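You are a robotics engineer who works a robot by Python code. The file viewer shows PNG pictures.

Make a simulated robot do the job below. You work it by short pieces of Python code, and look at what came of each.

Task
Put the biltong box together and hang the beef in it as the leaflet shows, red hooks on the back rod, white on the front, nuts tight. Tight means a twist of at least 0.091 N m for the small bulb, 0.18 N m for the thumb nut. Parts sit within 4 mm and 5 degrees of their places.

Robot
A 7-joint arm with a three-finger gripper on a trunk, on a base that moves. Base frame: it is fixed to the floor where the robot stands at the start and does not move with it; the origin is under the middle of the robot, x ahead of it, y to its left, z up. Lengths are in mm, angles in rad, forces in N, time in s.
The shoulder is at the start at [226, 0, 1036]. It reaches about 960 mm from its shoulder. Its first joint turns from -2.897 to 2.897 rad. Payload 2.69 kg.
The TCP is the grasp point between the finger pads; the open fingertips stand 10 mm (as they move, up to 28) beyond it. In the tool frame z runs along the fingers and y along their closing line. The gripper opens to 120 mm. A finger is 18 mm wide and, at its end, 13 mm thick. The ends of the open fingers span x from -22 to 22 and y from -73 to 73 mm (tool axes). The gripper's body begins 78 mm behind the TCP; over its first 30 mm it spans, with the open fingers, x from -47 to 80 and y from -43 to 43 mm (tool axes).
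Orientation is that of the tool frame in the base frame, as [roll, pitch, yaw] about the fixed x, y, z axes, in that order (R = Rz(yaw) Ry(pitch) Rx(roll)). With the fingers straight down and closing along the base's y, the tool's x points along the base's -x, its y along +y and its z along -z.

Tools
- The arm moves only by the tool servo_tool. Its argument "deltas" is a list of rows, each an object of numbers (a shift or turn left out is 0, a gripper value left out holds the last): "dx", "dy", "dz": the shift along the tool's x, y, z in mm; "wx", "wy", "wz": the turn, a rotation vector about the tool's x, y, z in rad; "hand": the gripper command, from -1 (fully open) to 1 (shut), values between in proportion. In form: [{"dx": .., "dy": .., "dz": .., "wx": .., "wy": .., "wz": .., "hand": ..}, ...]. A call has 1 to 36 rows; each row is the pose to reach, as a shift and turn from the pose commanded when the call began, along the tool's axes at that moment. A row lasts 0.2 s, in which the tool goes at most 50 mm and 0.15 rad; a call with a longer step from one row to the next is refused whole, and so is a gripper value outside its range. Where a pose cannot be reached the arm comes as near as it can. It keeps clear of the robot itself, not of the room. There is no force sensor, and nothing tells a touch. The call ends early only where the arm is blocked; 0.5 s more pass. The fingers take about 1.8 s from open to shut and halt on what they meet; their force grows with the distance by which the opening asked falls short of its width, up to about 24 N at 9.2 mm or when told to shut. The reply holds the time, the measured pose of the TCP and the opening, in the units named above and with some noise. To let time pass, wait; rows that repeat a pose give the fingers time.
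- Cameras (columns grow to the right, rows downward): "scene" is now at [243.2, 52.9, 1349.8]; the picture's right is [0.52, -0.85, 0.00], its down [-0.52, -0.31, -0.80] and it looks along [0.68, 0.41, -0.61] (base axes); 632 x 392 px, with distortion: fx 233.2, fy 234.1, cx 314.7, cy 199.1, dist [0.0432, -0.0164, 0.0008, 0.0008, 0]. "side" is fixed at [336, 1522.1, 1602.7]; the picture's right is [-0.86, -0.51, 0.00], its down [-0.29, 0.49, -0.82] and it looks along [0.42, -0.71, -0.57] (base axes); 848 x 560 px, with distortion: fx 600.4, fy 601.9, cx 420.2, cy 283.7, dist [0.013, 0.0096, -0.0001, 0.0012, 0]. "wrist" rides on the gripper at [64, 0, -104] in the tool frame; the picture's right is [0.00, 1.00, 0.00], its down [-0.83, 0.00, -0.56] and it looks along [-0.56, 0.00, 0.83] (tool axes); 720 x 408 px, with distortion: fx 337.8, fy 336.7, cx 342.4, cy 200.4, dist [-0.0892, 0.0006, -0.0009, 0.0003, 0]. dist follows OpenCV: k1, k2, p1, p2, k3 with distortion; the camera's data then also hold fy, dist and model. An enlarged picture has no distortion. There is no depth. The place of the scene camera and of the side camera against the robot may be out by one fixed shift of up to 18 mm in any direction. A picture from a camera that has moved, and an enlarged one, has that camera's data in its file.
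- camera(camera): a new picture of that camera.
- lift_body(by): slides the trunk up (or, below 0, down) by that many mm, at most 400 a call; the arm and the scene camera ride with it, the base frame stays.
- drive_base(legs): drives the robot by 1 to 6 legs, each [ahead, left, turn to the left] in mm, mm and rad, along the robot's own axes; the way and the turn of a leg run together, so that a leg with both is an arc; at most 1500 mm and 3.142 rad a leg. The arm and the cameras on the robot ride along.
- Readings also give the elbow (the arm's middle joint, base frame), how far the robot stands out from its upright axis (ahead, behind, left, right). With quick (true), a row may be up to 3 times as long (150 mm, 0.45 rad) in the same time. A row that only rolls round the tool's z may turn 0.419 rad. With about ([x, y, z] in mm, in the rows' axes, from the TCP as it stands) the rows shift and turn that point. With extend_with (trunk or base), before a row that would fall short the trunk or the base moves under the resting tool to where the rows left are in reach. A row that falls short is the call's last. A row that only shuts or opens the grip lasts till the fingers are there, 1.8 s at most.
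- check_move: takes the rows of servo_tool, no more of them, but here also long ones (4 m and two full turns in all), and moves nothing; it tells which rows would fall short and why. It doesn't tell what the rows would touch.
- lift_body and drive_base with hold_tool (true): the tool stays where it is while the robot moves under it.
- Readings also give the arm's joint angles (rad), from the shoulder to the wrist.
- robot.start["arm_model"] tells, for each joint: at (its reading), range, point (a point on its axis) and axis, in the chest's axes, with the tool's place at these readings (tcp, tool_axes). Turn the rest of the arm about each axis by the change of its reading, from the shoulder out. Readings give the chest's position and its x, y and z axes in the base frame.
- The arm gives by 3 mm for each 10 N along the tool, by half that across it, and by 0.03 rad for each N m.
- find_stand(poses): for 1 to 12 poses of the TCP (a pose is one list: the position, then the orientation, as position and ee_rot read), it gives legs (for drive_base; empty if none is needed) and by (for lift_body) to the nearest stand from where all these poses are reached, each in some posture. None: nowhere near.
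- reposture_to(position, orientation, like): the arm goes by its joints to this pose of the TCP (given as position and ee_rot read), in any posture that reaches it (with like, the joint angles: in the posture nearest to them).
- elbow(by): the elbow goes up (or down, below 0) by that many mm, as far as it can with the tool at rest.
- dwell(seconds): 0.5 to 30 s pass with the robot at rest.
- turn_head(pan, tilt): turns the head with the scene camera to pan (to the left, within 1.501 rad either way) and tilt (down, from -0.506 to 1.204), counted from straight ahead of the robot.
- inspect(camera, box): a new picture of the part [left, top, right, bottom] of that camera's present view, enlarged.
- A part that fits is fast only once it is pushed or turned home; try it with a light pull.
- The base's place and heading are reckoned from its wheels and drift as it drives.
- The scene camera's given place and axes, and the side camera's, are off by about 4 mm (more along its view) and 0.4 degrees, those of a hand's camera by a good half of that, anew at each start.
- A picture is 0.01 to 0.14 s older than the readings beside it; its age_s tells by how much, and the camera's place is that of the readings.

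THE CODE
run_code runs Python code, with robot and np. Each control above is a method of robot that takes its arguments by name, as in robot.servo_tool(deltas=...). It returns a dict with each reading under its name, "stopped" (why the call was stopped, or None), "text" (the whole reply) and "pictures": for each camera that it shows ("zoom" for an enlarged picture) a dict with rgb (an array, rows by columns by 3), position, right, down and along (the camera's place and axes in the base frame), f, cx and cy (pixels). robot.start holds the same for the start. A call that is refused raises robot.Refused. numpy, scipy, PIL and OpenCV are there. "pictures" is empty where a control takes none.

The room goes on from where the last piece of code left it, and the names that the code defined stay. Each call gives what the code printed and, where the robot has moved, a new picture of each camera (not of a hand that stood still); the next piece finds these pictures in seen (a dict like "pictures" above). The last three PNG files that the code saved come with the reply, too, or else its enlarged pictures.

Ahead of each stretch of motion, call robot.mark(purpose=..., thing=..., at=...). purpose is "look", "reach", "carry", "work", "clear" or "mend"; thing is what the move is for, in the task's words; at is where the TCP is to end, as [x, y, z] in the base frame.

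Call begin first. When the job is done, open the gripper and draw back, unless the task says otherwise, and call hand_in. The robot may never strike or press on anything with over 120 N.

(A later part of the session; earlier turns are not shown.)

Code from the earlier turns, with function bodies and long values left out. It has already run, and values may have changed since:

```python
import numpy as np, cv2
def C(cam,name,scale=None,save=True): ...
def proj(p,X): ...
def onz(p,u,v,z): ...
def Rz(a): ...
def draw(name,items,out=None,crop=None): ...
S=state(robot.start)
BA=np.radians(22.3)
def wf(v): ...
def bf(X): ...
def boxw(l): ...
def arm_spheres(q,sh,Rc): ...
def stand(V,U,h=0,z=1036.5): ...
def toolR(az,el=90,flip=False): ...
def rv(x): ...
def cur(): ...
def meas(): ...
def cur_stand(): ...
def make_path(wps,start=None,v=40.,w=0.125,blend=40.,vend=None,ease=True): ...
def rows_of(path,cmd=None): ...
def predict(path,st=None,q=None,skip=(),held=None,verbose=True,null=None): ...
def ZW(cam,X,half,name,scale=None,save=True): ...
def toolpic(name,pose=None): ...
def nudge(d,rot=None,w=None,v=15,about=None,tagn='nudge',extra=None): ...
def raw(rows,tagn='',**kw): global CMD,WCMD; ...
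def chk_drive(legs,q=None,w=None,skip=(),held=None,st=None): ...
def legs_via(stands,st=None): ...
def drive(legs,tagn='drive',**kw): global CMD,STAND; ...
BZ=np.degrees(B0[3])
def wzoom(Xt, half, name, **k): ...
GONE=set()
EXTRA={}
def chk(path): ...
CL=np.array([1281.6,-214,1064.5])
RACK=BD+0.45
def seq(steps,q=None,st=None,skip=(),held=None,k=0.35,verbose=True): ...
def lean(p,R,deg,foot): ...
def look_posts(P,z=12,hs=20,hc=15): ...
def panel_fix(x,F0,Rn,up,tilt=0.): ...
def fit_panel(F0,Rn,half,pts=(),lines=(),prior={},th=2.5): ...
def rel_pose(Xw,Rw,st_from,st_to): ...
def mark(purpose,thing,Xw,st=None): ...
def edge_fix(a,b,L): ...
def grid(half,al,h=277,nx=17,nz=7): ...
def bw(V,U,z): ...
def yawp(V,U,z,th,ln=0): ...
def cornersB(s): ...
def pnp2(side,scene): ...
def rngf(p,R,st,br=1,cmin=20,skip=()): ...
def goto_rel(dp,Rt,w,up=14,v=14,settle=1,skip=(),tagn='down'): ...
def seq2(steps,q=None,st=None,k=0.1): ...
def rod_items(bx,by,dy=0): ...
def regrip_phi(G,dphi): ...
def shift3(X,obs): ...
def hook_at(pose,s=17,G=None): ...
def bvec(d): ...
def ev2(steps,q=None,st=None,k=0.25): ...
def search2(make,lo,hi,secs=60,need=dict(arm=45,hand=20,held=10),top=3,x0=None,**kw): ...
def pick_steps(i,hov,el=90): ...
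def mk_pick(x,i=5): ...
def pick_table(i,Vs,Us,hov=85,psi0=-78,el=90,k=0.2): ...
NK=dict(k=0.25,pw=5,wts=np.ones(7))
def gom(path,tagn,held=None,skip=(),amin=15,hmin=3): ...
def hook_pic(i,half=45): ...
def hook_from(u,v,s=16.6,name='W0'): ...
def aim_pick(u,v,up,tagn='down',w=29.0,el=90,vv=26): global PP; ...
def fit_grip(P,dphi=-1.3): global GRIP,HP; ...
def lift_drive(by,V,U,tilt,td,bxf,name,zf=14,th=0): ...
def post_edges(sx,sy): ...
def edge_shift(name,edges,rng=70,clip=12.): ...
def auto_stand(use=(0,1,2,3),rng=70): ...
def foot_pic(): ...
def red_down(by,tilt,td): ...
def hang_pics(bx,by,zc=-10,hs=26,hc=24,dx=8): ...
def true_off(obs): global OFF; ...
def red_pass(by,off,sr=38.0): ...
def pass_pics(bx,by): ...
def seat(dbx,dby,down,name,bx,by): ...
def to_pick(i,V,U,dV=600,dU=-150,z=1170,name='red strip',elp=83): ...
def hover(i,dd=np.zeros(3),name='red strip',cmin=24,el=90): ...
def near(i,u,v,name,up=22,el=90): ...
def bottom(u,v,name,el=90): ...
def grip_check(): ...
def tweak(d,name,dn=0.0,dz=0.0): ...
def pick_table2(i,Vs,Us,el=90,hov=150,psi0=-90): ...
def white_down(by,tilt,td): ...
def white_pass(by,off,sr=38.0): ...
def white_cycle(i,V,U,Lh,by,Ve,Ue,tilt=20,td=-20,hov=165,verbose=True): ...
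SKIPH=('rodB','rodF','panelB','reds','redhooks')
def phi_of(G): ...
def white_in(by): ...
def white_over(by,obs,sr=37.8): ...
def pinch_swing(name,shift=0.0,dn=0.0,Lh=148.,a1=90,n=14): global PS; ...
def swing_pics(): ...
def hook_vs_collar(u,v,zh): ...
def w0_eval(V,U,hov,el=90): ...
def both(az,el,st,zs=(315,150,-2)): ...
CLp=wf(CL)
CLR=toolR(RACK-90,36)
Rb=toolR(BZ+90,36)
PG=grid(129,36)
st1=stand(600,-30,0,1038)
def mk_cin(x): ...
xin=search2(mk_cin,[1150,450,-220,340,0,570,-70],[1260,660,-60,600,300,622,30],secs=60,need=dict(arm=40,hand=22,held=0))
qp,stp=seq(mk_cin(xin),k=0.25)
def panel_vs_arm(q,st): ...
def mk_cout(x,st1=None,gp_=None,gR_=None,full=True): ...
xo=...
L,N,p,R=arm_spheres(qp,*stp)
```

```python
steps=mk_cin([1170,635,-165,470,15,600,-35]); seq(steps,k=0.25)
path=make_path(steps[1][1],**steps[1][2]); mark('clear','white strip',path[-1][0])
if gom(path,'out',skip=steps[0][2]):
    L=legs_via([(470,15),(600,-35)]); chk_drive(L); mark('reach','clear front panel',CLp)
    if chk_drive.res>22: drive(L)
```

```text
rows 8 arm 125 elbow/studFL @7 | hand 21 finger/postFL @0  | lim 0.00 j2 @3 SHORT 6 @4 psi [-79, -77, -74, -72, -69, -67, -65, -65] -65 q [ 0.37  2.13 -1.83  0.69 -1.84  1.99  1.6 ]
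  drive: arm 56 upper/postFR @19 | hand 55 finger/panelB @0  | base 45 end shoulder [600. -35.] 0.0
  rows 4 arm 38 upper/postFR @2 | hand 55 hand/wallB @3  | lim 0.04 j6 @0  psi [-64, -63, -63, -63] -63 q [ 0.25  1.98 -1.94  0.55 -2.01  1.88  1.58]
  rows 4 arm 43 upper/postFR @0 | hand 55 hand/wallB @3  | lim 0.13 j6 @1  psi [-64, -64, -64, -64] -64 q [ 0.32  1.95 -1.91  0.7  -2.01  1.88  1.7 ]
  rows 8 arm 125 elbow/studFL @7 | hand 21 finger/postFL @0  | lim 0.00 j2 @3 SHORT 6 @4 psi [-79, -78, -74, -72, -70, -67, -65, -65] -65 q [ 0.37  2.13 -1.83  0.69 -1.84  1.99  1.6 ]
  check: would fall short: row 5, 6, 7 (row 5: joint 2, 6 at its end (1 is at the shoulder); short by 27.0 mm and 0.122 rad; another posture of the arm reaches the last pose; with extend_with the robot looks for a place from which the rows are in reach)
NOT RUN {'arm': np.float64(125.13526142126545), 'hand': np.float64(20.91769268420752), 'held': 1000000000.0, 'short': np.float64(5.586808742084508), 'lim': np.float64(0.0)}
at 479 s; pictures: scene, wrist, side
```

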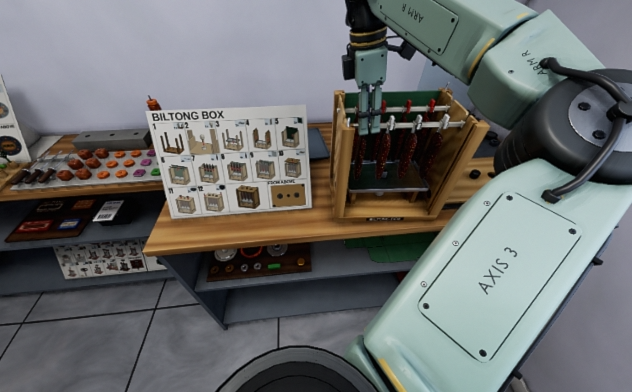

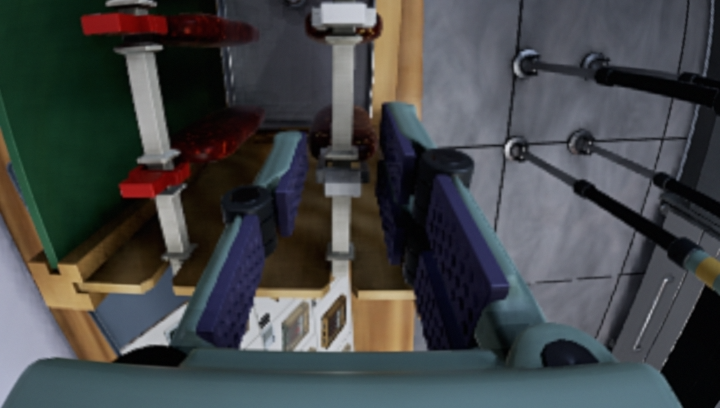

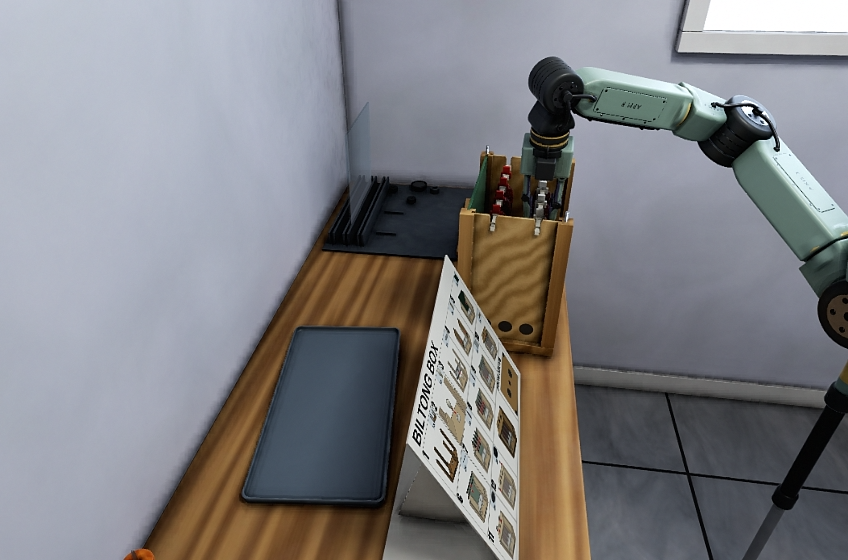

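```python
def flat_path(steps):
    "all arm rows of a sequence, mapped to the present stand"
    st0=cur_stand(); st=st0; out=[]; last=cur()
    for s in steps:
        if s[0]=='d': st=stand(*s[1][-1][:2],0,st0[0][2])
        elif s[0]=='m':
            wps=[(*rel_pose(w[0],w[1],st0,st),w[2]) for w in s[1]]; pth=make_path(wps,start=last,**(s[2] if len(s)>2 else {})); out+=pth; last=pth[-1][:2]
    return out
def mk_cin(x):
    h0,dV,dU,az,el,Vv,Uv,V1,U1=x; p,R=cur(); st0=cur_stand(); sv=bf(st0[0])
    return [('h',None,SKIPH+('whites','whitehooks')),('m',[(p+[0,0,48],R,30),(bw(sv[0]+dV,sv[1]+dU,h0),toolR(RACK+az,el),26)],dict(v=35,blend=25)),('h',None,()),('d',[(Vv,Uv),(V1,U1)]),('h',None,('clear',)),
            ('m',[(CLp+bw(-14,12,72),rv([0,0,0.15])@CLR,26),(CLp+[0,0,46],CLR,26)]),('m',[(CLp,CLR,26)],dict(v=20))]
for x in ([1165,620,-170,-70,52,470,15,600,-35],[1165,600,-170,-60,55,470,15,600,-45],[1155,630,-180,-75,48,470,15,600,-45],[1165,560,-170,-60,60,470,15,600,-45]):
    steps=mk_cin(x); o=ev2(steps); print(x,{k:round(float(v),2) for k,v in o.items() if k not in('q','st')})
    print('   ',robot.check_move(deltas=rows_of(flat_path(steps)))['text'][:160])
```

```text
[1165, 620, -170, -70, 52, 470, 15, 600, -35] {'rows': 28.18, 'arm': 40.12, 'hand': 21.08, 'held': 1000000000.0, 'short': 0.01, 'body': 0.0, 'lim': 0.0}
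    every row is in reach
[1165, 600, -170, -60, 55, 470, 15, 600, -45] {'rows': 29.33, 'arm': 47.88, 'hand': 21.44, 'held': 1000000000.0, 'short': 0.01, 'body': 0.0, 'lim': 0.01}
    every row is in reach
[1155, 630, -180, -75, 48, 470, 15, 600, -45] {'rows': 27.33, 'arm': 47.6, 'hand': 21.14, 'held': 1000000000.0, 'short': 0.0, 'body': 0.0, 'lim': 0.0}
    every row is in reach
[1165, 560, -170, -60, 60, 470, 15, 600, -45] {'rows': 30.33, 'arm': 47.78, 'hand': 21.44, 'held': 1000000000.0, 'short': 0.01, 'body': 0.0, 'lim': 0.01}
    every row is in reach
at 479 s; pictures: scene, wrist, side
```

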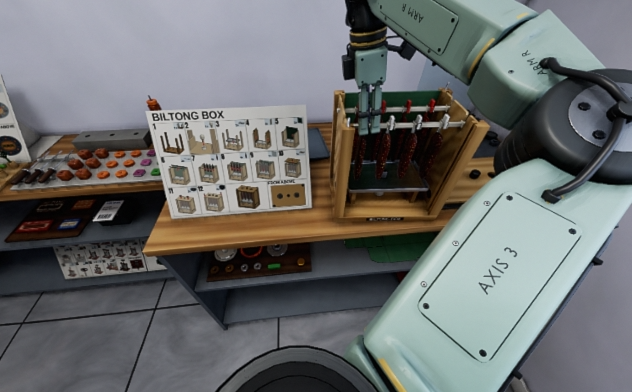

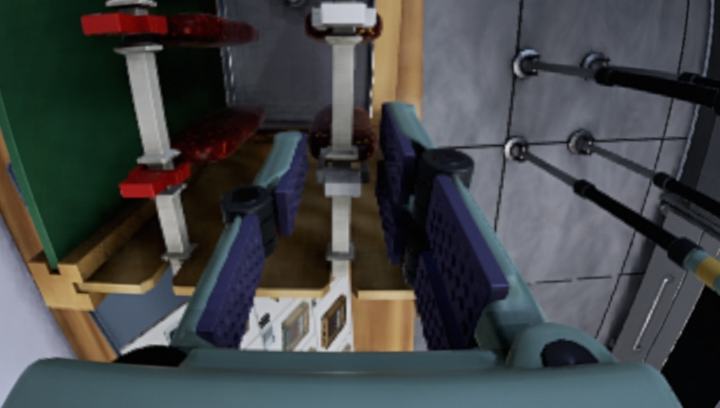

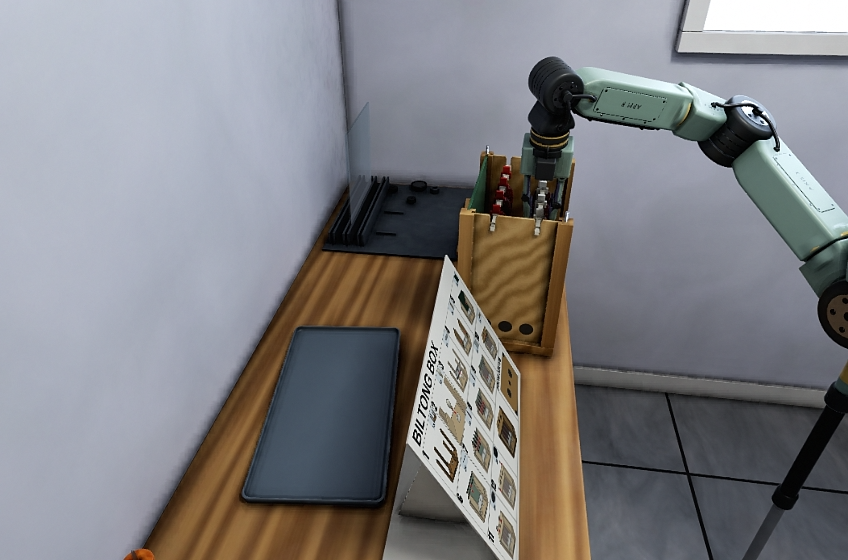

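```python
import inspect as _i
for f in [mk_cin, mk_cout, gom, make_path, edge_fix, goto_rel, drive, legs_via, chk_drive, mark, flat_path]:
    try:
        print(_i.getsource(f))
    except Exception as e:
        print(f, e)
print(cur_stand(), cur())
print(CL, CLp, GONE, list(EXTRA))
```

```text
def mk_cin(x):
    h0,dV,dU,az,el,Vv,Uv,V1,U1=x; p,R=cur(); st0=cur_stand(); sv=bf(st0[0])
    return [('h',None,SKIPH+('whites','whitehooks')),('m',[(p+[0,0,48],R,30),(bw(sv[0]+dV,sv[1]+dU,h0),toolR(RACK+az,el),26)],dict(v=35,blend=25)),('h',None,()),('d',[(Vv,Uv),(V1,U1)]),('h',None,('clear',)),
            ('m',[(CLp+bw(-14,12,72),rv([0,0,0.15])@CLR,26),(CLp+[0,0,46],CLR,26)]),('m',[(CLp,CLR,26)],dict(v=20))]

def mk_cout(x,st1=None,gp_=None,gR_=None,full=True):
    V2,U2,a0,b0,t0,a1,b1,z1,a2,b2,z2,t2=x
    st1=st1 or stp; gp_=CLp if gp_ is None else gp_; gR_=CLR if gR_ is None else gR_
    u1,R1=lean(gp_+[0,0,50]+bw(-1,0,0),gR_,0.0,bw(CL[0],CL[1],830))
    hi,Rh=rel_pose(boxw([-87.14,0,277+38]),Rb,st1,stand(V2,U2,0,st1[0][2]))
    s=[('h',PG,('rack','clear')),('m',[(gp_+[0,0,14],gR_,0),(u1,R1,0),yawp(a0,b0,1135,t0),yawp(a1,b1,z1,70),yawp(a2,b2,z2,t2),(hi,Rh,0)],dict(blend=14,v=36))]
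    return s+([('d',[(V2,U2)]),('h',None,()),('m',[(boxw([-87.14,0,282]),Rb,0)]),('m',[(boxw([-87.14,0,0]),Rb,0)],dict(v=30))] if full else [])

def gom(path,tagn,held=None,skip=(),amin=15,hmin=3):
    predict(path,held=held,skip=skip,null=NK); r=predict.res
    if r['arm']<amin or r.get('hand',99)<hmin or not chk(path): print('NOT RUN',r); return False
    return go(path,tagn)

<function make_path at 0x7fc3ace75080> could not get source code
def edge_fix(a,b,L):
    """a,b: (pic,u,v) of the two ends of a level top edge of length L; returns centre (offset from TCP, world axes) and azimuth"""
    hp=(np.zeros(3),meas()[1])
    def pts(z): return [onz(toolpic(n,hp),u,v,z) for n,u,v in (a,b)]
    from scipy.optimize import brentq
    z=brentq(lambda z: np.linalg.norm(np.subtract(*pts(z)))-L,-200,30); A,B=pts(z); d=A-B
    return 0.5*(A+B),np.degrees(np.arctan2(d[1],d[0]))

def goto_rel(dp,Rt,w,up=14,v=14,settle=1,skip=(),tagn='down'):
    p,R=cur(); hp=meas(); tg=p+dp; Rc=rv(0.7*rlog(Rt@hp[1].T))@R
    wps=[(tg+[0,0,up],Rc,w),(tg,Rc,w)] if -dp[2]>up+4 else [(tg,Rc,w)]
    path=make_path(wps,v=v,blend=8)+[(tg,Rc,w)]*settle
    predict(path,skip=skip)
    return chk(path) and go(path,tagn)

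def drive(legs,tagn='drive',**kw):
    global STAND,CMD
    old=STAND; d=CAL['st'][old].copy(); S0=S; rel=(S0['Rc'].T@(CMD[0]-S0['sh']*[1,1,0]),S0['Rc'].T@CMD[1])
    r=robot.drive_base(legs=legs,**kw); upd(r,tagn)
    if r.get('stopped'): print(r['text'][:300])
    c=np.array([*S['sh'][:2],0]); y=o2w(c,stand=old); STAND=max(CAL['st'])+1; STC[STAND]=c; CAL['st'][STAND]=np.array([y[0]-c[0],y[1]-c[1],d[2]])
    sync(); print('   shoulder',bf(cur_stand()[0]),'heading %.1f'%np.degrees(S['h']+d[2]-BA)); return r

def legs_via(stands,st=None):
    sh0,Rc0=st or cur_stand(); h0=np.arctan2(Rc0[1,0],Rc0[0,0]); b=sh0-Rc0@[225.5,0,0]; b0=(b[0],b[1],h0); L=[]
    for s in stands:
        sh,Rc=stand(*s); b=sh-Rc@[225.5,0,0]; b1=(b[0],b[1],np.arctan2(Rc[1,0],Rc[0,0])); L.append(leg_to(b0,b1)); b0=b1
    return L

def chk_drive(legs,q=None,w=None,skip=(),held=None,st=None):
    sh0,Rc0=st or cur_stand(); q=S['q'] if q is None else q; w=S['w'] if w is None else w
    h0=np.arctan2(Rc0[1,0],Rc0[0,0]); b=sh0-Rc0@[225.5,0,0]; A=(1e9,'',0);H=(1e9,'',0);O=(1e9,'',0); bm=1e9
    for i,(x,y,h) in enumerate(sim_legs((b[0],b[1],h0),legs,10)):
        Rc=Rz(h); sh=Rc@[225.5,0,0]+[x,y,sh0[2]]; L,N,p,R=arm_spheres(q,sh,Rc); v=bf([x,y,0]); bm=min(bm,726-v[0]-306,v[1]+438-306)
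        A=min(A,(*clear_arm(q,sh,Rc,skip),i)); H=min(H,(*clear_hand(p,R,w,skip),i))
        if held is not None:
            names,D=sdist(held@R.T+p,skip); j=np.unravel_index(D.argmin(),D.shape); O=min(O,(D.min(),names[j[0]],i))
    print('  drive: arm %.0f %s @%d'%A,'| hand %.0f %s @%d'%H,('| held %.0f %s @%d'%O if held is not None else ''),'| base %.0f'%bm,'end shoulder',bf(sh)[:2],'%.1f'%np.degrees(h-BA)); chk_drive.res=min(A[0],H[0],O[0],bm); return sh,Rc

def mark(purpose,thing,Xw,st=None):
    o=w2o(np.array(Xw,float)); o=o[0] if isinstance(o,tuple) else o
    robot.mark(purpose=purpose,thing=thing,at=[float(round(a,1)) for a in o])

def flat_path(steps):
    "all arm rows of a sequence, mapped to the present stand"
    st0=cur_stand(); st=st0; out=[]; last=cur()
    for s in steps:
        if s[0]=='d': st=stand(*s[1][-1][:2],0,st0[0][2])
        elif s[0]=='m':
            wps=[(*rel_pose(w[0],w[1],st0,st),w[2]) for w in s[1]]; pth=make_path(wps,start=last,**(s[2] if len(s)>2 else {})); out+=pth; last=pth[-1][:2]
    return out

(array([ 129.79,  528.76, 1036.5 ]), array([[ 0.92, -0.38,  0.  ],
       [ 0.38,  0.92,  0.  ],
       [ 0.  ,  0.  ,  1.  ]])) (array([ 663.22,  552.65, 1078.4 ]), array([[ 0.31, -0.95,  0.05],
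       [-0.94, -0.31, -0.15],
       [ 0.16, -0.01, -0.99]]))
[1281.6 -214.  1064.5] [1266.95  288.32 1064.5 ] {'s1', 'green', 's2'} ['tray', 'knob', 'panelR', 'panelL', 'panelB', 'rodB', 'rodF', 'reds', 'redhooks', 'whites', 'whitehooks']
at 479 s; pictures: none, as the robot has not moved
```

```python
steps=mk_cin([1165,600,-170,-60,55,470,15,600,-45])
path=make_path(steps[1][1],**steps[1][2])
mark('clear','white strip (hook on the front rod)',path[-1][0])
ok=gom(path,'out',skip=steps[0][2]); print(ok, S['q'])
L=legs_via([(470,15),(600,-45)]); chk_drive(L); print(L)
```

```text
rows 9 arm 169 fore/studFL @0 | hand 21 finger/postFL @0  | lim 0.01 j2 @5  psi [-79, -78, -77, -76, -75, -75, -75, -75, -76] -76 q [ 0.85  2.14 -1.41  1.26 -1.69  1.82  1.4 ]
out t=481.9 stop=None p=[ 760.3  619.8 1167.2] w=26.0 q=[ 0.84  2.15 -1.43  1.25 -1.68  1.81  1.4 ] psi=-75 base=[-69.1, 449.7, 0.408] chestz=1037
    joints allow a turn about the tool's z of [1.571, -4.363]
   err [2.07 0.73 2.2 ] [-3.5  -2.56 -0.47]
True [ 0.84  2.15 -1.43  1.25 -1.68  1.81  1.4 ]
  drive: arm 98 upper/postFR @19 | hand 52 finger/panelB @1  | base 45 end shoulder [600. -45.] 0.0
[[148.66360023184535, -424.5309085539673, -0.0028893636162321545], [129.99999999999997, -60.0, 0.0]]
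at 482 s; pictures: scene, wrist, side
```

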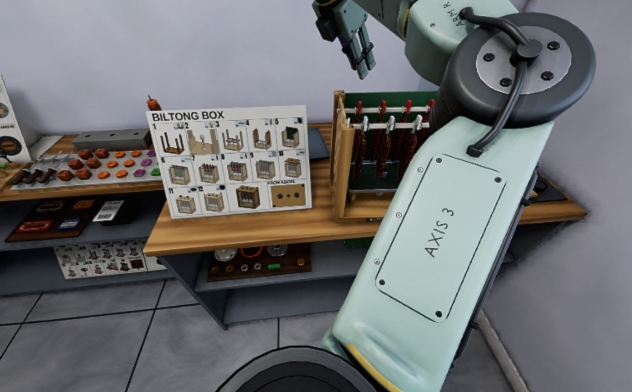

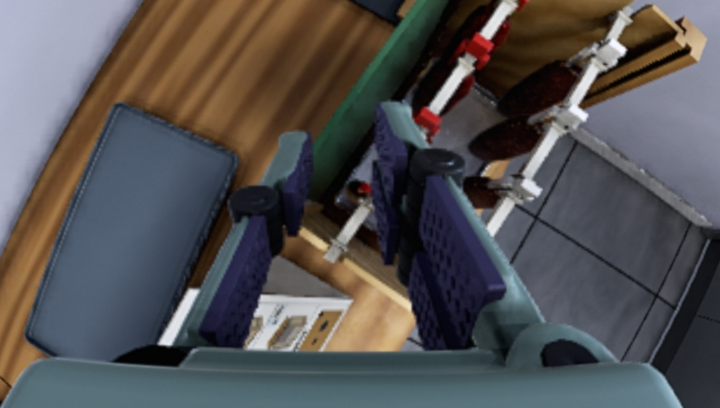

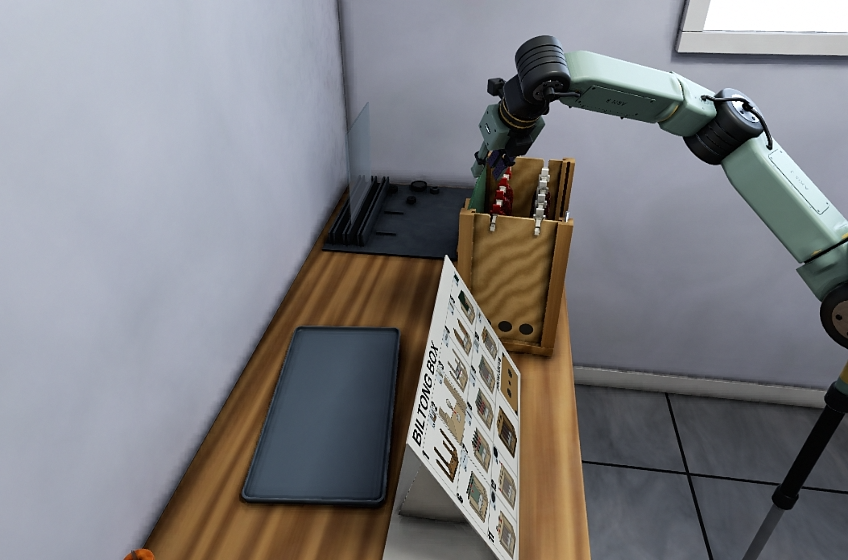

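```python
from PIL import Image
a=robot.inspect(camera='scene',box=[325,80,455,200])['pictures']['zoom']['rgb']
b=robot.inspect(camera='side',box=[450,140,590,260])['pictures']['zoom']['rgb']
c=robot.inspect(camera='scene',box=[145,100,315,222])['pictures']['zoom']['rgb']
Image.fromarray(a).save('a.png');Image.fromarray(b).save('b.png');Image.fromarray(c).save('c.png')
```

```text
at 482 s; pictures: a.png, b.png, c.png
```

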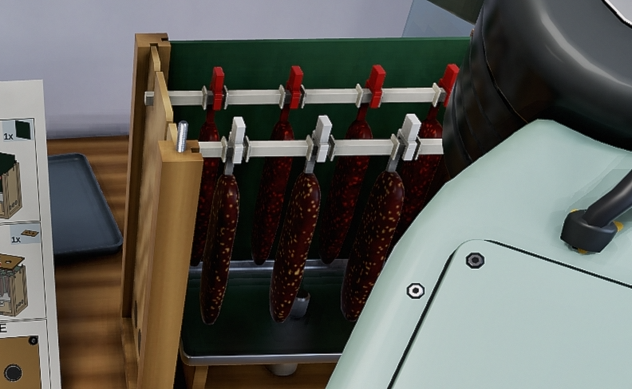

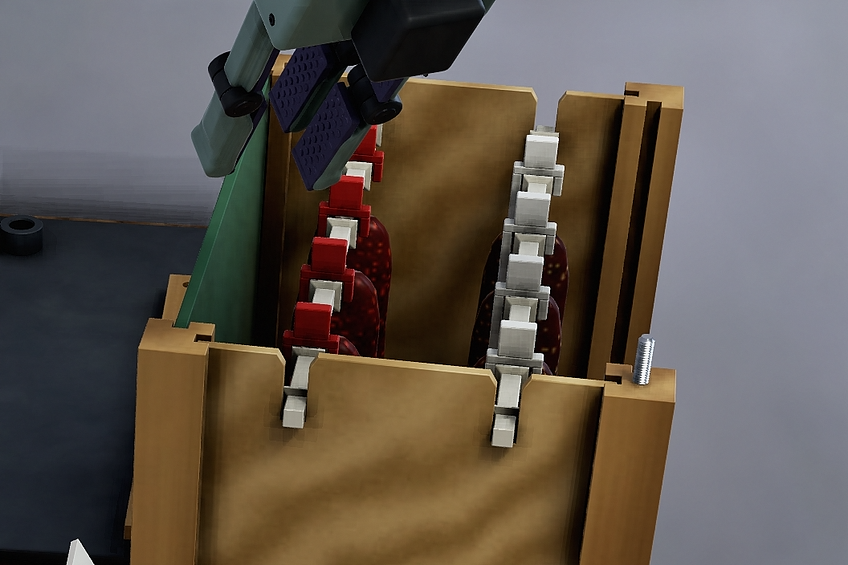

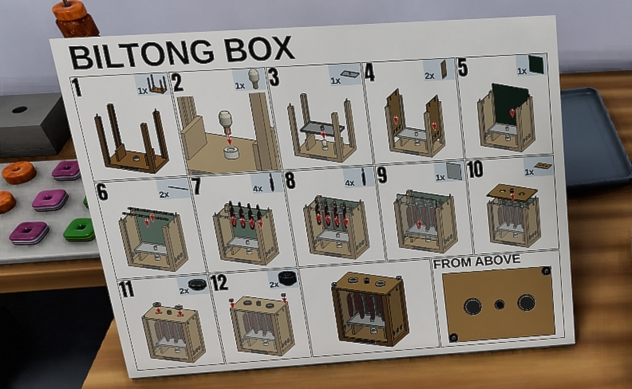

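```python
mark('reach','clear front panel',CLp)
drive(L)
path=make_path(steps[5][1]); predict(path,skip=('clear',),null=NK); print(predict.res); print(chk(path))
```

```text
drive t=487.0 stop=None p=[1206.6  289.3 1168. ] w=26.0 q=[ 0.85  2.15 -1.42  1.25 -1.68  1.81  1.4 ] psi=-75 base=[377.5, 122.1, 0.41] chestz=1037
   shoulder [ 602.64  -39.26 1036.8 ] heading 0.1
  rows 7 arm 46 upper/postFR @6 | hand 55 hand/wallB @6  | lim 0.02 j2 @0  psi [-74, -73, -71, -69, -69, -68, -68] -68 q [ 0.27  1.97 -1.85  0.58 -2.09  1.91  1.59]
{'arm': np.float64(46.0812186377936), 'hand': np.float64(54.90254656913784), 'held': 1000000000.0, 'short': np.float64(0.009306950109107523), 'lim': np.float64(0.022631420149317627)}
True
at 487 s; pictures: scene, wrist, side
```

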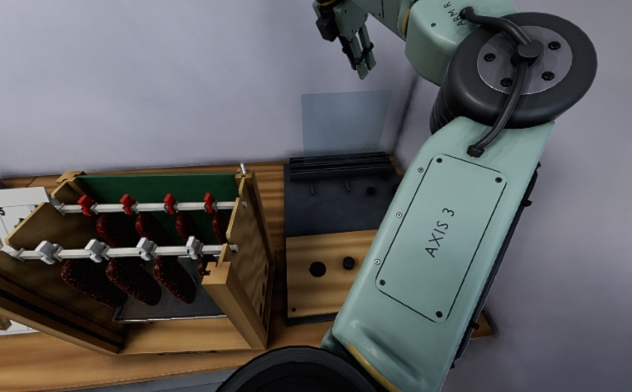

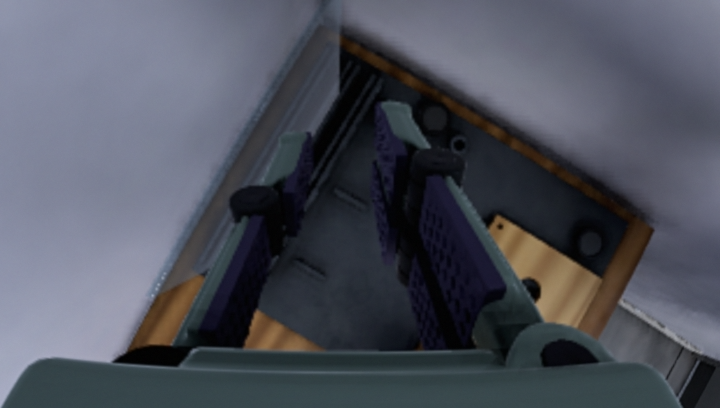

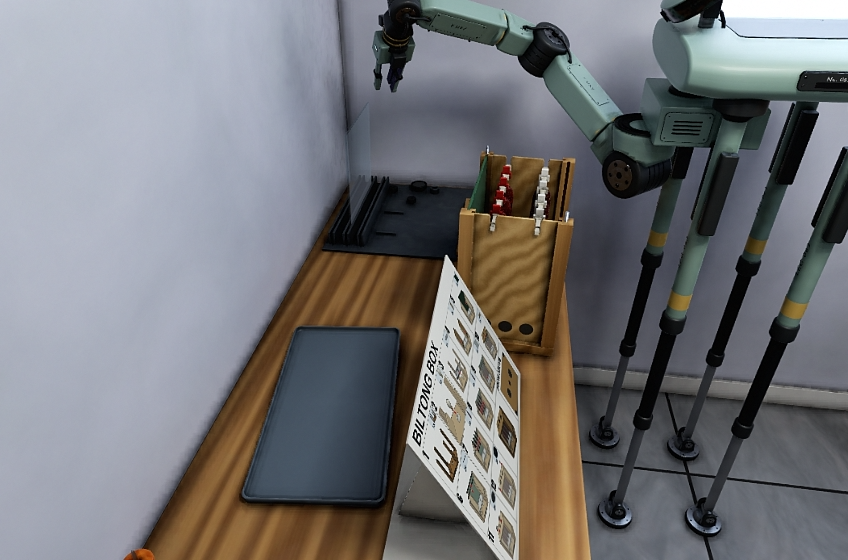

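```python
print(bf(cur_stand()[0]))
auto_stand()
print(bf(cur_stand()[0]))
```

```text
[ 602.64  -39.26 1036.8 ]
   B0 [-48.  19.] 2.82   B1 [-34.  10.] 2.68   B2 [-69. -69.] 0.0   B3 [-45.  11.] 3.02
  pnp [-3.42 -2.56  4.77] [-17.63 -16.89   4.06] res px 32.6
  stand [ 598.5   -40.33 1036.8 ]
[ 598.5   -40.33 1036.8 ]
at 487 s; pictures: posts.png
```

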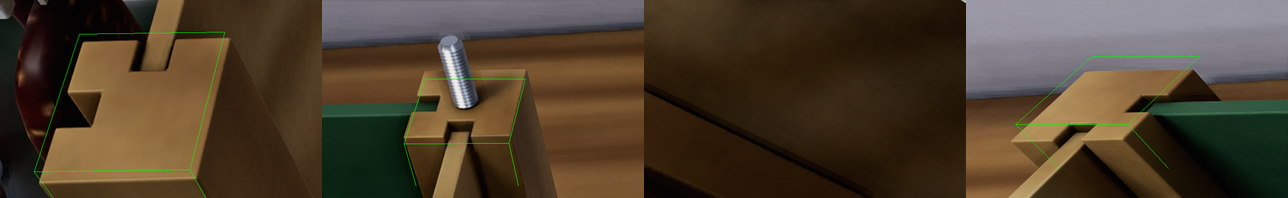

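```python
auto_stand(use=(0,1,3))
auto_stand(use=(0,1,3))
print(bf(cur_stand()[0]), np.degrees(np.arctan2(cur_stand()[1][1,0],cur_stand()[1][0,0])-BA))
```

```text
B0 [-50.  62.] 1.82   B1 [-40.  35.] 2.52   B3 [-69.  39.] 2.04
  pnp [ 4.71 -0.56  2.16] [-3.31 -0.4  -5.62] res px 4.2
  stand [ 602.65  -42.63 1036.8 ]
   B0 [-4. 14.] 2.86   B1 [-2.  8.] 2.73   B3 [-7.  6.] 3.06
  pnp [1.   0.45 0.53] [-1.17 -0.4   0.09] res px 0.9
  stand [ 603.75  -42.59 1036.8 ]
[ 603.75  -42.59 1036.8 ] 0.037819934260403115
at 487 s; pictures: posts.png
```

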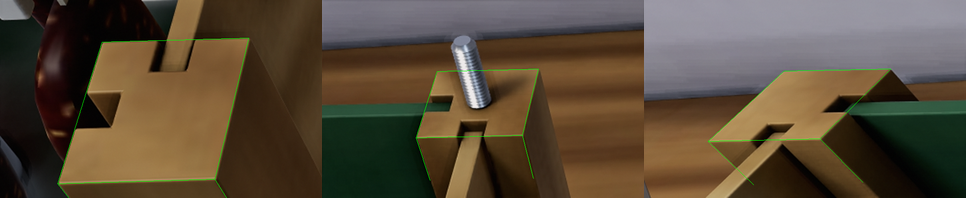

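```python
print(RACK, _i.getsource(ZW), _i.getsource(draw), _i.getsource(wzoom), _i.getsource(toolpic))
eR=Rz(np.radians(RACK))@np.array([0,1,0.])
ZW('scene',CLp+[0,0,-60],190,'cp',save=False)
draw('cp',[([CLp+129*eR,CLp-129*eR,CLp-129*eR-[0,0,277],CLp+129*eR-[0,0,277],CLp+129*eR],'lime')],out='cpd')
```

```text
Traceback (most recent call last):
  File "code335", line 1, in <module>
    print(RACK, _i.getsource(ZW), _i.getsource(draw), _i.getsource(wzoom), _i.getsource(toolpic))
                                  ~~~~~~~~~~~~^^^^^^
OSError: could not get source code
at 487 s; pictures: none, as the robot has not moved
```

```python
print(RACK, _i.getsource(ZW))
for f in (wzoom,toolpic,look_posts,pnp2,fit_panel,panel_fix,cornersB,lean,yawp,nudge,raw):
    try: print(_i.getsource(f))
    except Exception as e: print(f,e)
eR=Rz(np.radians(RACK))@np.array([0,1,0.])
ZW('scene',CLp+[0,0,-60],190,'cp',save=False)
draw('cp',[([CLp+129*eR,CLp-129*eR,CLp-129*eR-[0,0,277],CLp+129*eR-[0,0,277],CLp+129*eR],'lime')],out='cpd')
```

```text
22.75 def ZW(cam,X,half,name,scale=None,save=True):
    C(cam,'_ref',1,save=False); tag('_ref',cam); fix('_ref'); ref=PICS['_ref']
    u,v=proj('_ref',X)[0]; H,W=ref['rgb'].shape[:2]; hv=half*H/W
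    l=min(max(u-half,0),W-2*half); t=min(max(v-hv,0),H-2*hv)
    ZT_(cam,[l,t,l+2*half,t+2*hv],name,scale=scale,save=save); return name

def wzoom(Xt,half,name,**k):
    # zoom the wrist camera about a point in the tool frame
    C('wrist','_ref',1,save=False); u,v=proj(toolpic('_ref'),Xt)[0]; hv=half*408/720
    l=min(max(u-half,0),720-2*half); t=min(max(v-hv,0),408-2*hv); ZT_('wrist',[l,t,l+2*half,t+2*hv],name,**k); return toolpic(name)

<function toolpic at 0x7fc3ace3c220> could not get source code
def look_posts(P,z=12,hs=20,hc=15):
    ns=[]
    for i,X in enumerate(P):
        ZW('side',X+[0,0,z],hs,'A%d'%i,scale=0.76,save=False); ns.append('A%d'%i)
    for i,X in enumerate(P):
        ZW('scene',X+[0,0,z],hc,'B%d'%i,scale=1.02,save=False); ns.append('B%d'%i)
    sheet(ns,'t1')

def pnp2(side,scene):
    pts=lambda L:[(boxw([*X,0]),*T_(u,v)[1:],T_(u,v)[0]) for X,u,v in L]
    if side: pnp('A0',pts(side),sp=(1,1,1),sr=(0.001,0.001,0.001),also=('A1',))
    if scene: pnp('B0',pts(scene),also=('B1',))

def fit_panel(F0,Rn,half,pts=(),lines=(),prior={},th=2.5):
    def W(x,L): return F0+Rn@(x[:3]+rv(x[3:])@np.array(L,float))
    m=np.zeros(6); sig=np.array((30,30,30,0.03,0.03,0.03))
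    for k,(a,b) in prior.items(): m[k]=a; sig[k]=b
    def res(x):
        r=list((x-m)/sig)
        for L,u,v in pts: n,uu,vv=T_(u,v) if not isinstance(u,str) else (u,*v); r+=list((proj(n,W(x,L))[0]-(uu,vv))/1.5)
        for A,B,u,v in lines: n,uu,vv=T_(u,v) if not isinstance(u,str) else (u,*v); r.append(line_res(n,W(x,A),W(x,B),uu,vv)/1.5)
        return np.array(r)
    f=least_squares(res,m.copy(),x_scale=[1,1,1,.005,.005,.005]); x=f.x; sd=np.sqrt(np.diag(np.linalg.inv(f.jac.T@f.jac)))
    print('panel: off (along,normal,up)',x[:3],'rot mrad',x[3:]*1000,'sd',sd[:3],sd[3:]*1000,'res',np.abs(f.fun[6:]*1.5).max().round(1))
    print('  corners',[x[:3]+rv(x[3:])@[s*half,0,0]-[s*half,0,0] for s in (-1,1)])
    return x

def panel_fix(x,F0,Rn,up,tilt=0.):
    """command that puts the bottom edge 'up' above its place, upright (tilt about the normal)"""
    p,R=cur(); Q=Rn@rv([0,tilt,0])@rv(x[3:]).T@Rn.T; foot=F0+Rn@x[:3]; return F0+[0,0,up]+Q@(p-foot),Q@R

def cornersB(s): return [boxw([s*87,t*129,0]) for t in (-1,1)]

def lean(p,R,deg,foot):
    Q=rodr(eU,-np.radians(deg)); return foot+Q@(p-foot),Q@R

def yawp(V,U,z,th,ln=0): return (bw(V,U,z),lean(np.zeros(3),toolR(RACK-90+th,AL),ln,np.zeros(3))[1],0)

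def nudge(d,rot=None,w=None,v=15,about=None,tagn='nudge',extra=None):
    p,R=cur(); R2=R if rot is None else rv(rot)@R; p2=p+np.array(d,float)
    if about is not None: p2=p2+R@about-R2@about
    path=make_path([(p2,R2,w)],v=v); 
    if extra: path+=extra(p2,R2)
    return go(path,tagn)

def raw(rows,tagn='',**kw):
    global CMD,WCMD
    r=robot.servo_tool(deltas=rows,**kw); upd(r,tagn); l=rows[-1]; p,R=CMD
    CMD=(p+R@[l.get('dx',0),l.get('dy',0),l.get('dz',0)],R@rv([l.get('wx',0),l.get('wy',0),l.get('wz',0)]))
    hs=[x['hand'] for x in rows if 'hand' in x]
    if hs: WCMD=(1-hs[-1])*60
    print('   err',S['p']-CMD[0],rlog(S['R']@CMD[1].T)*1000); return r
at 487 s; pictures: cpd.png
```

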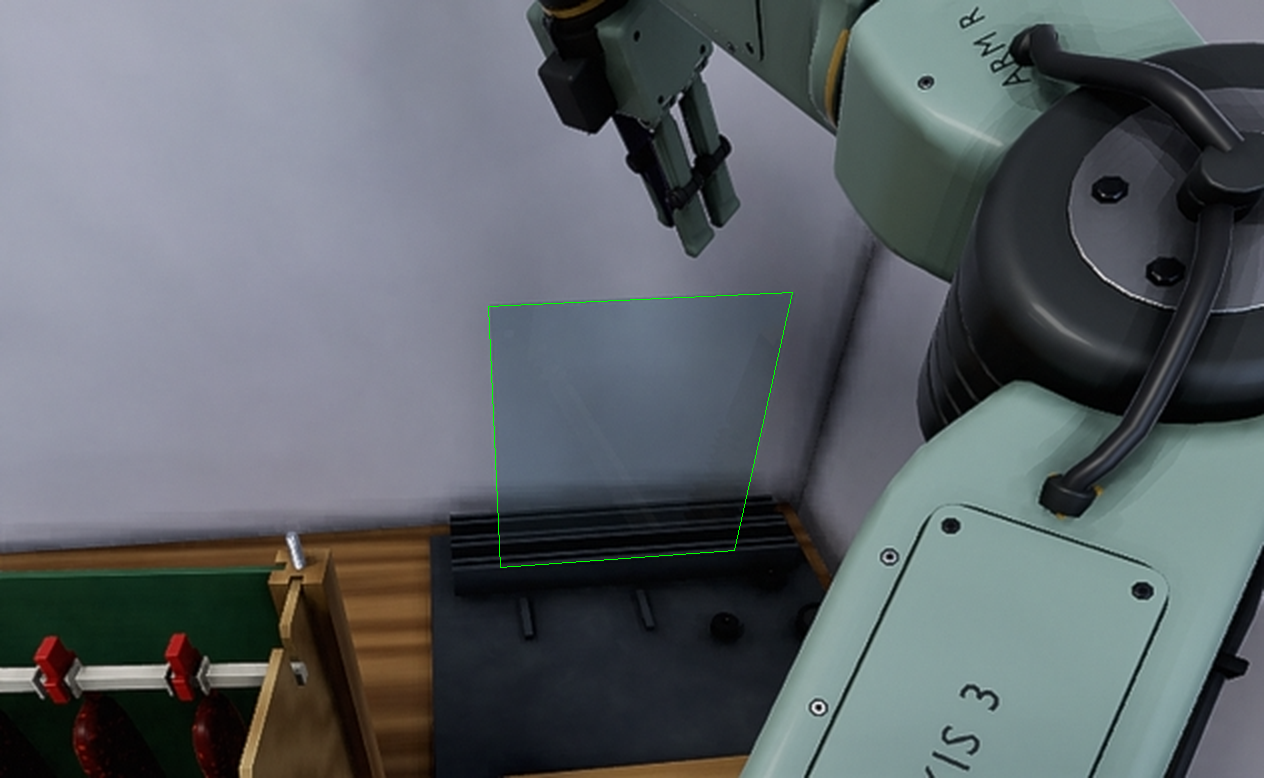

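```python
sin_=[('h',None,('clear',)),steps[5],steps[6]]
full=sin_+mk_cout(xo,st1=cur_stand())
q,st=seq2(full)
fp=flat_path(full); print(len(fp))
# check in reach (subsample to 36 rows)
idx=np.unique(np.linspace(0,len(fp)-1,36).round().astype(int))
print(robot.check_move(deltas=rows_of([fp[i] for i in idx]))['text'][:600])
```

```text
rows 7 arm 49 upper/postFR @6 | hand 55 hand/wallB @6  | lim 0.01 j2 @0  psi [-73, -71, -69, -68, -67, -67, -67] -67 q [ 0.27  1.98 -1.87  0.6  -2.07  1.92  1.6 ]
  rows 4 arm 52 upper/postFR @0 | hand 55 hand/wallB @3  | lim 0.09 j6 @0  psi [-67, -67, -67, -67] -67 q [ 0.34  1.94 -1.86  0.74 -2.04  1.91  1.72]
  rows 28 arm 53 upper/postFR @0 | hand 55 hand/wallB @0 | held 26 studBR @18 | lim 0.00 j2 @6  psi [-66, -65, -79, -96, -111, -126, -138] -140 q [ 0.57  1.96 -0.36  1.48 -0.95  1.75  0.07]
  drive: arm 80 upper/postFR @0 | hand 284 finger/studBR @0 | held 19 studFL @9 | base 56 end shoulder [465.  10.] -0.0
  rows 2 arm 117 upper/postFR @0 | hand 257 finger/whitehooks @1  | lim 0.25 j2 @0  psi [-139, -139] -139 q [ 0.61  1.88 -0.38  1.6  -0.95  1.7   0.08]
  rows 11 arm 80 fore/postFR @10 | hand 17 finger/whitehooks @10  | lim 0.23 j4 @10  psi [-138, -137, -137, -136, -136, -135, -135, -135, -135, -135, -134] -134 q [ 0.86  1.23 -0.69  2.34 -1.16  1.48  0.01]
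52
every row is in reach
at 487 s; pictures: scene, wrist, side
```

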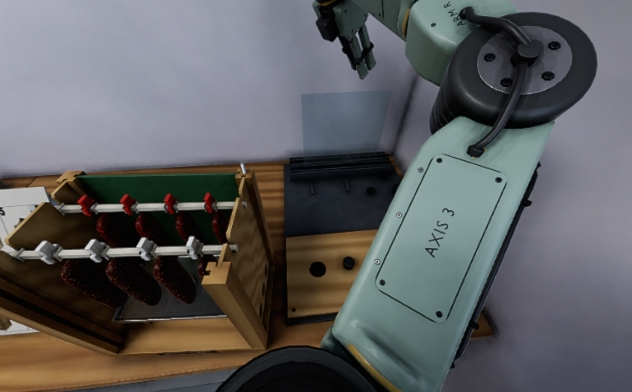

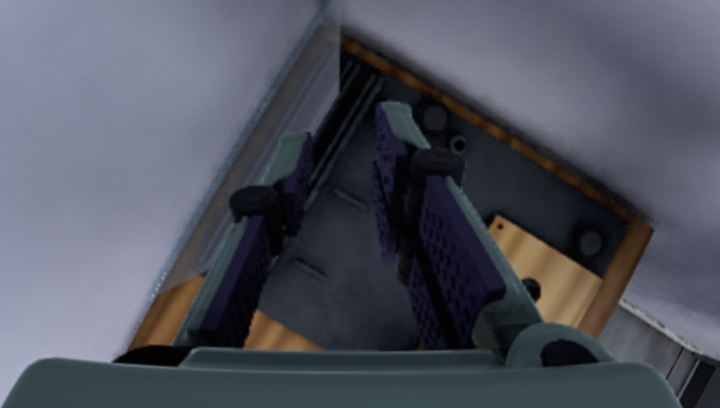

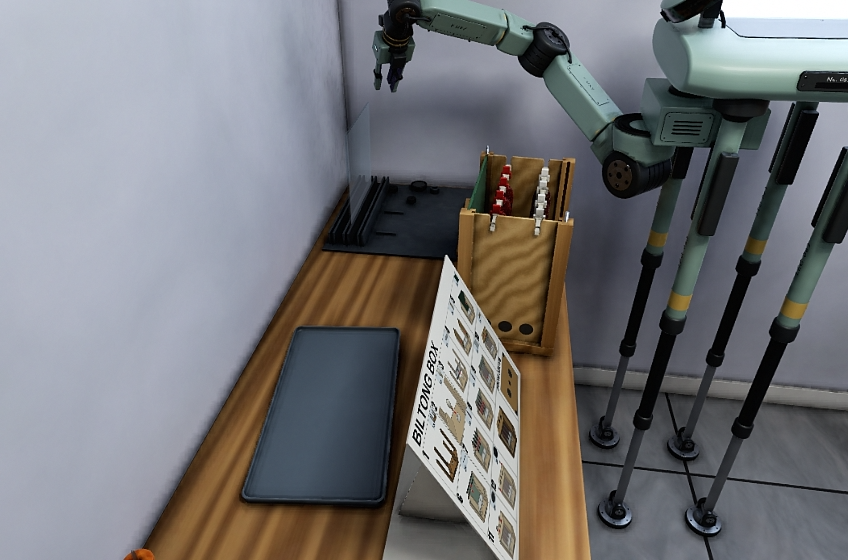

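```python
path=make_path(steps[5][1]); mark('reach','clear front panel',CLp)
print(gom(path,'hover',skip=('clear',)))
C('wrist','w',2)
```

```text
rows 7 arm 50 upper/postFR @6 | hand 55 hand/wallB @6  | lim 0.02 j2 @0  psi [-74, -73, -71, -69, -69, -68, -68] -68 q [ 0.27  1.97 -1.85  0.6  -2.08  1.92  1.6 ]
hover t=489.3 stop=None p=[1278.   320.1 1112.4] w=26.0 q=[ 0.27  1.97 -1.84  0.58 -2.1   1.92  1.59] psi=-69 base=[378.0, 122.0, 0.41] chestz=1037
    joints allow a turn about the tool's z of [1.396, -4.538]
   err [-0.38 -0.46  1.9 ] [ 4.63  3.07 -0.71]
True
at 489 s; pictures: scene, wrist, side, w.png
```

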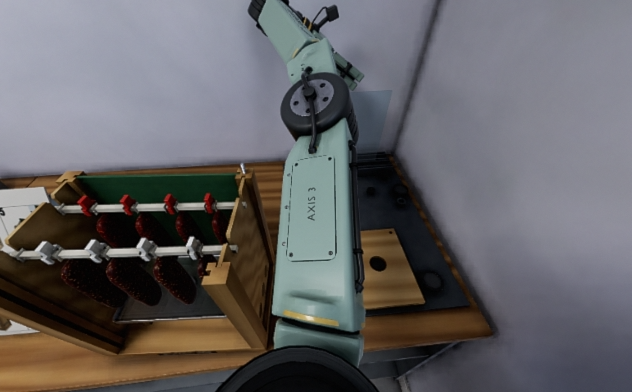

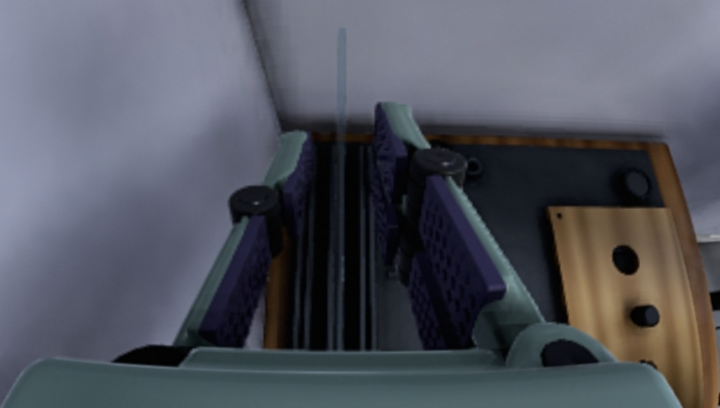

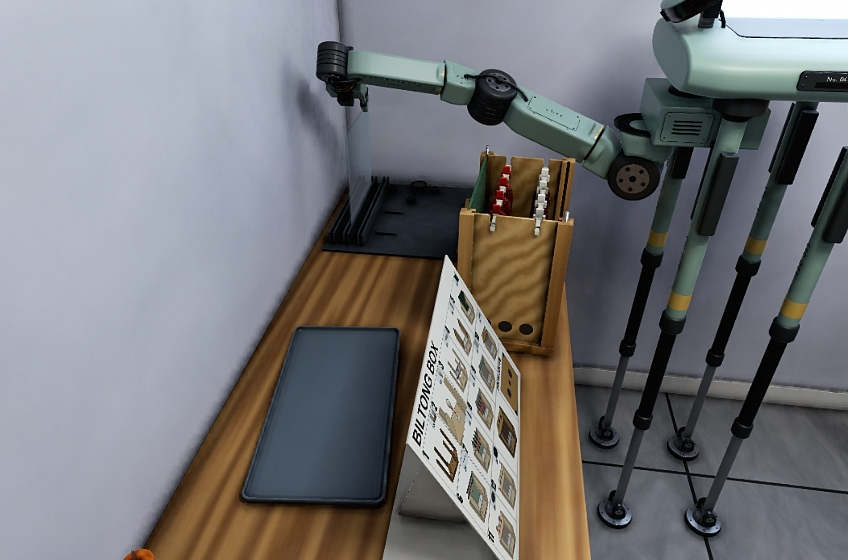

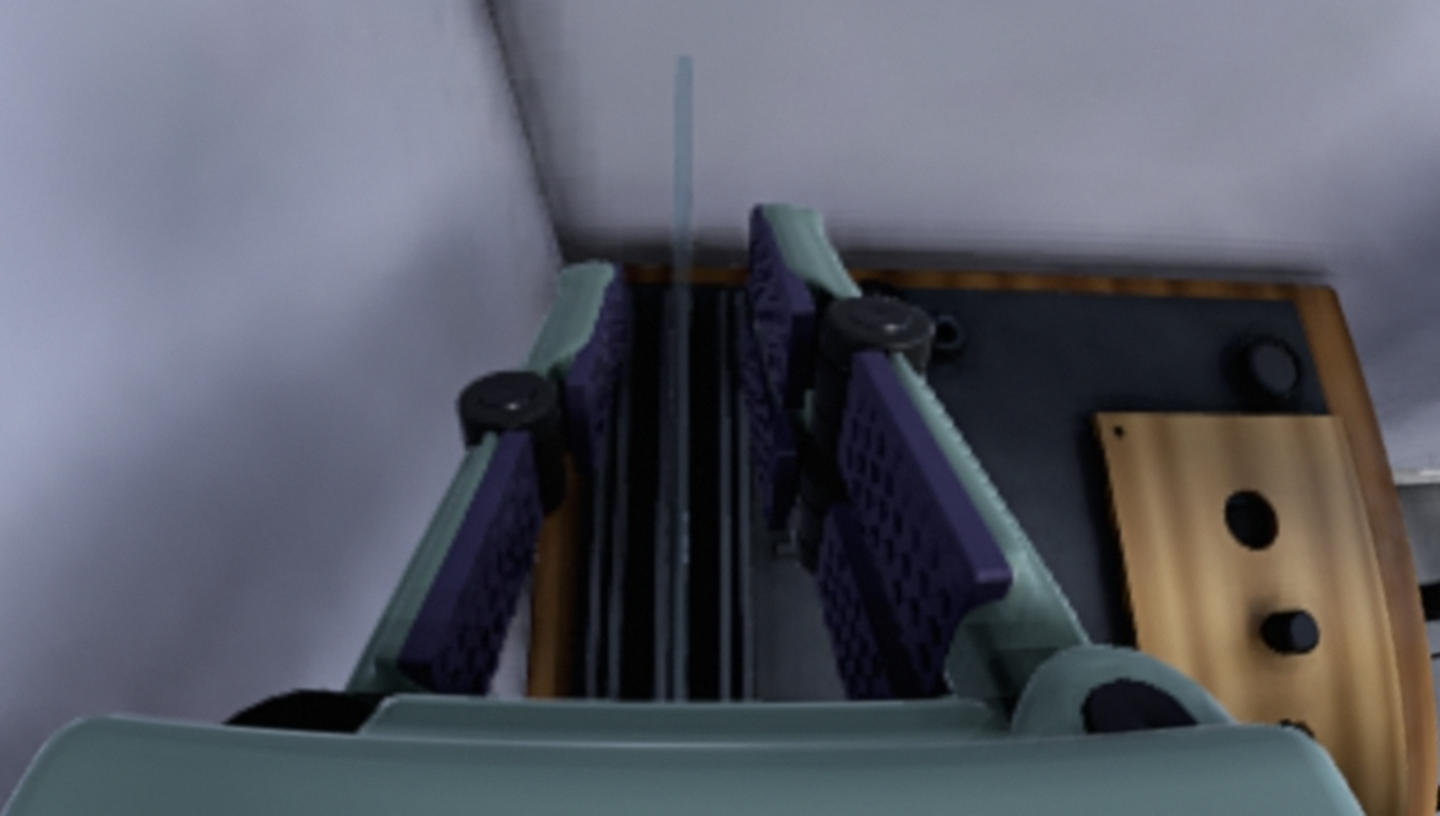

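```python
hp=(np.zeros(3),meas()[1]); pm=meas()[0]
print(pm-CLp)
for z in (-46,-48,-50):
    A=onz(toolpic('w',hp),684,57,z); B=onz(toolpic('w',hp),679,690,z)
    d=A-B; print(z,bf(pm+A),bf(pm+B),np.degrees(np.arctan2(d[1],d[0]))+90, 'tool y', hp[1][:,1]@A,hp[1][:,1]@B)
tpz=toolpic('w'); print(proj(tpz,[0,0,28]),proj(tpz,[0,0,0]))
```

```text
[-0.39 -0.46 47.9 ]
-46 [1283.46 -341.27 1066.4 ] [1281.99 -157.58 1066.4 ] 22.759749380219034 tool y -1.537511538136177 -1.3756651552825083
-48 [1283.5  -343.44 1064.4 ] [1282.   -157.45 1064.4 ] 22.759749380219034 tool y -1.5558816845295036 -1.39200111223778
-50 [1283.53 -345.62 1062.4 ] [1282.02 -157.32 1062.4 ] 22.759749380219034 tool y -1.5742518309228553 -1.4083370691930517
[[687.5  305.51]] [[687.17 373.27]]
at 489 s; pictures: none, as the robot has not moved
```

```python
tg=CLp+bw(1.4,0,0)-bw(0,0,0)+[0,0,-1.5]
path=make_path([(tg,CLR,22)],v=20)+[(tg,CLR,0)]
print(gom(path,'grip',skip=('clear',)))
gp_=tg.copy()
C('wrist','w',2)
```

```text
rows 5 arm 52 upper/postFR @0 | hand 54 hand/wallB @3  | lim 0.08 j6 @0  psi [-68, -68, -68, -67, -67] -67 q [ 0.33  1.94 -1.87  0.73 -2.04  1.91  1.72]
grip t=491.4 stop=None p=[1281.3  320.8 1065.5] w=5.1 q=[ 0.33  1.92 -1.83  0.72 -2.08  1.92  1.71] psi=-69 base=[378.0, 122.0, 0.41] chestz=1037
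    joints allow a turn about the tool's z of [1.396, -4.712]
   err [ 1.63 -0.32  2.5 ] [ 4.29 -6.22 -5.25]
True
at 491 s; pictures: scene, wrist, side, w.png
```

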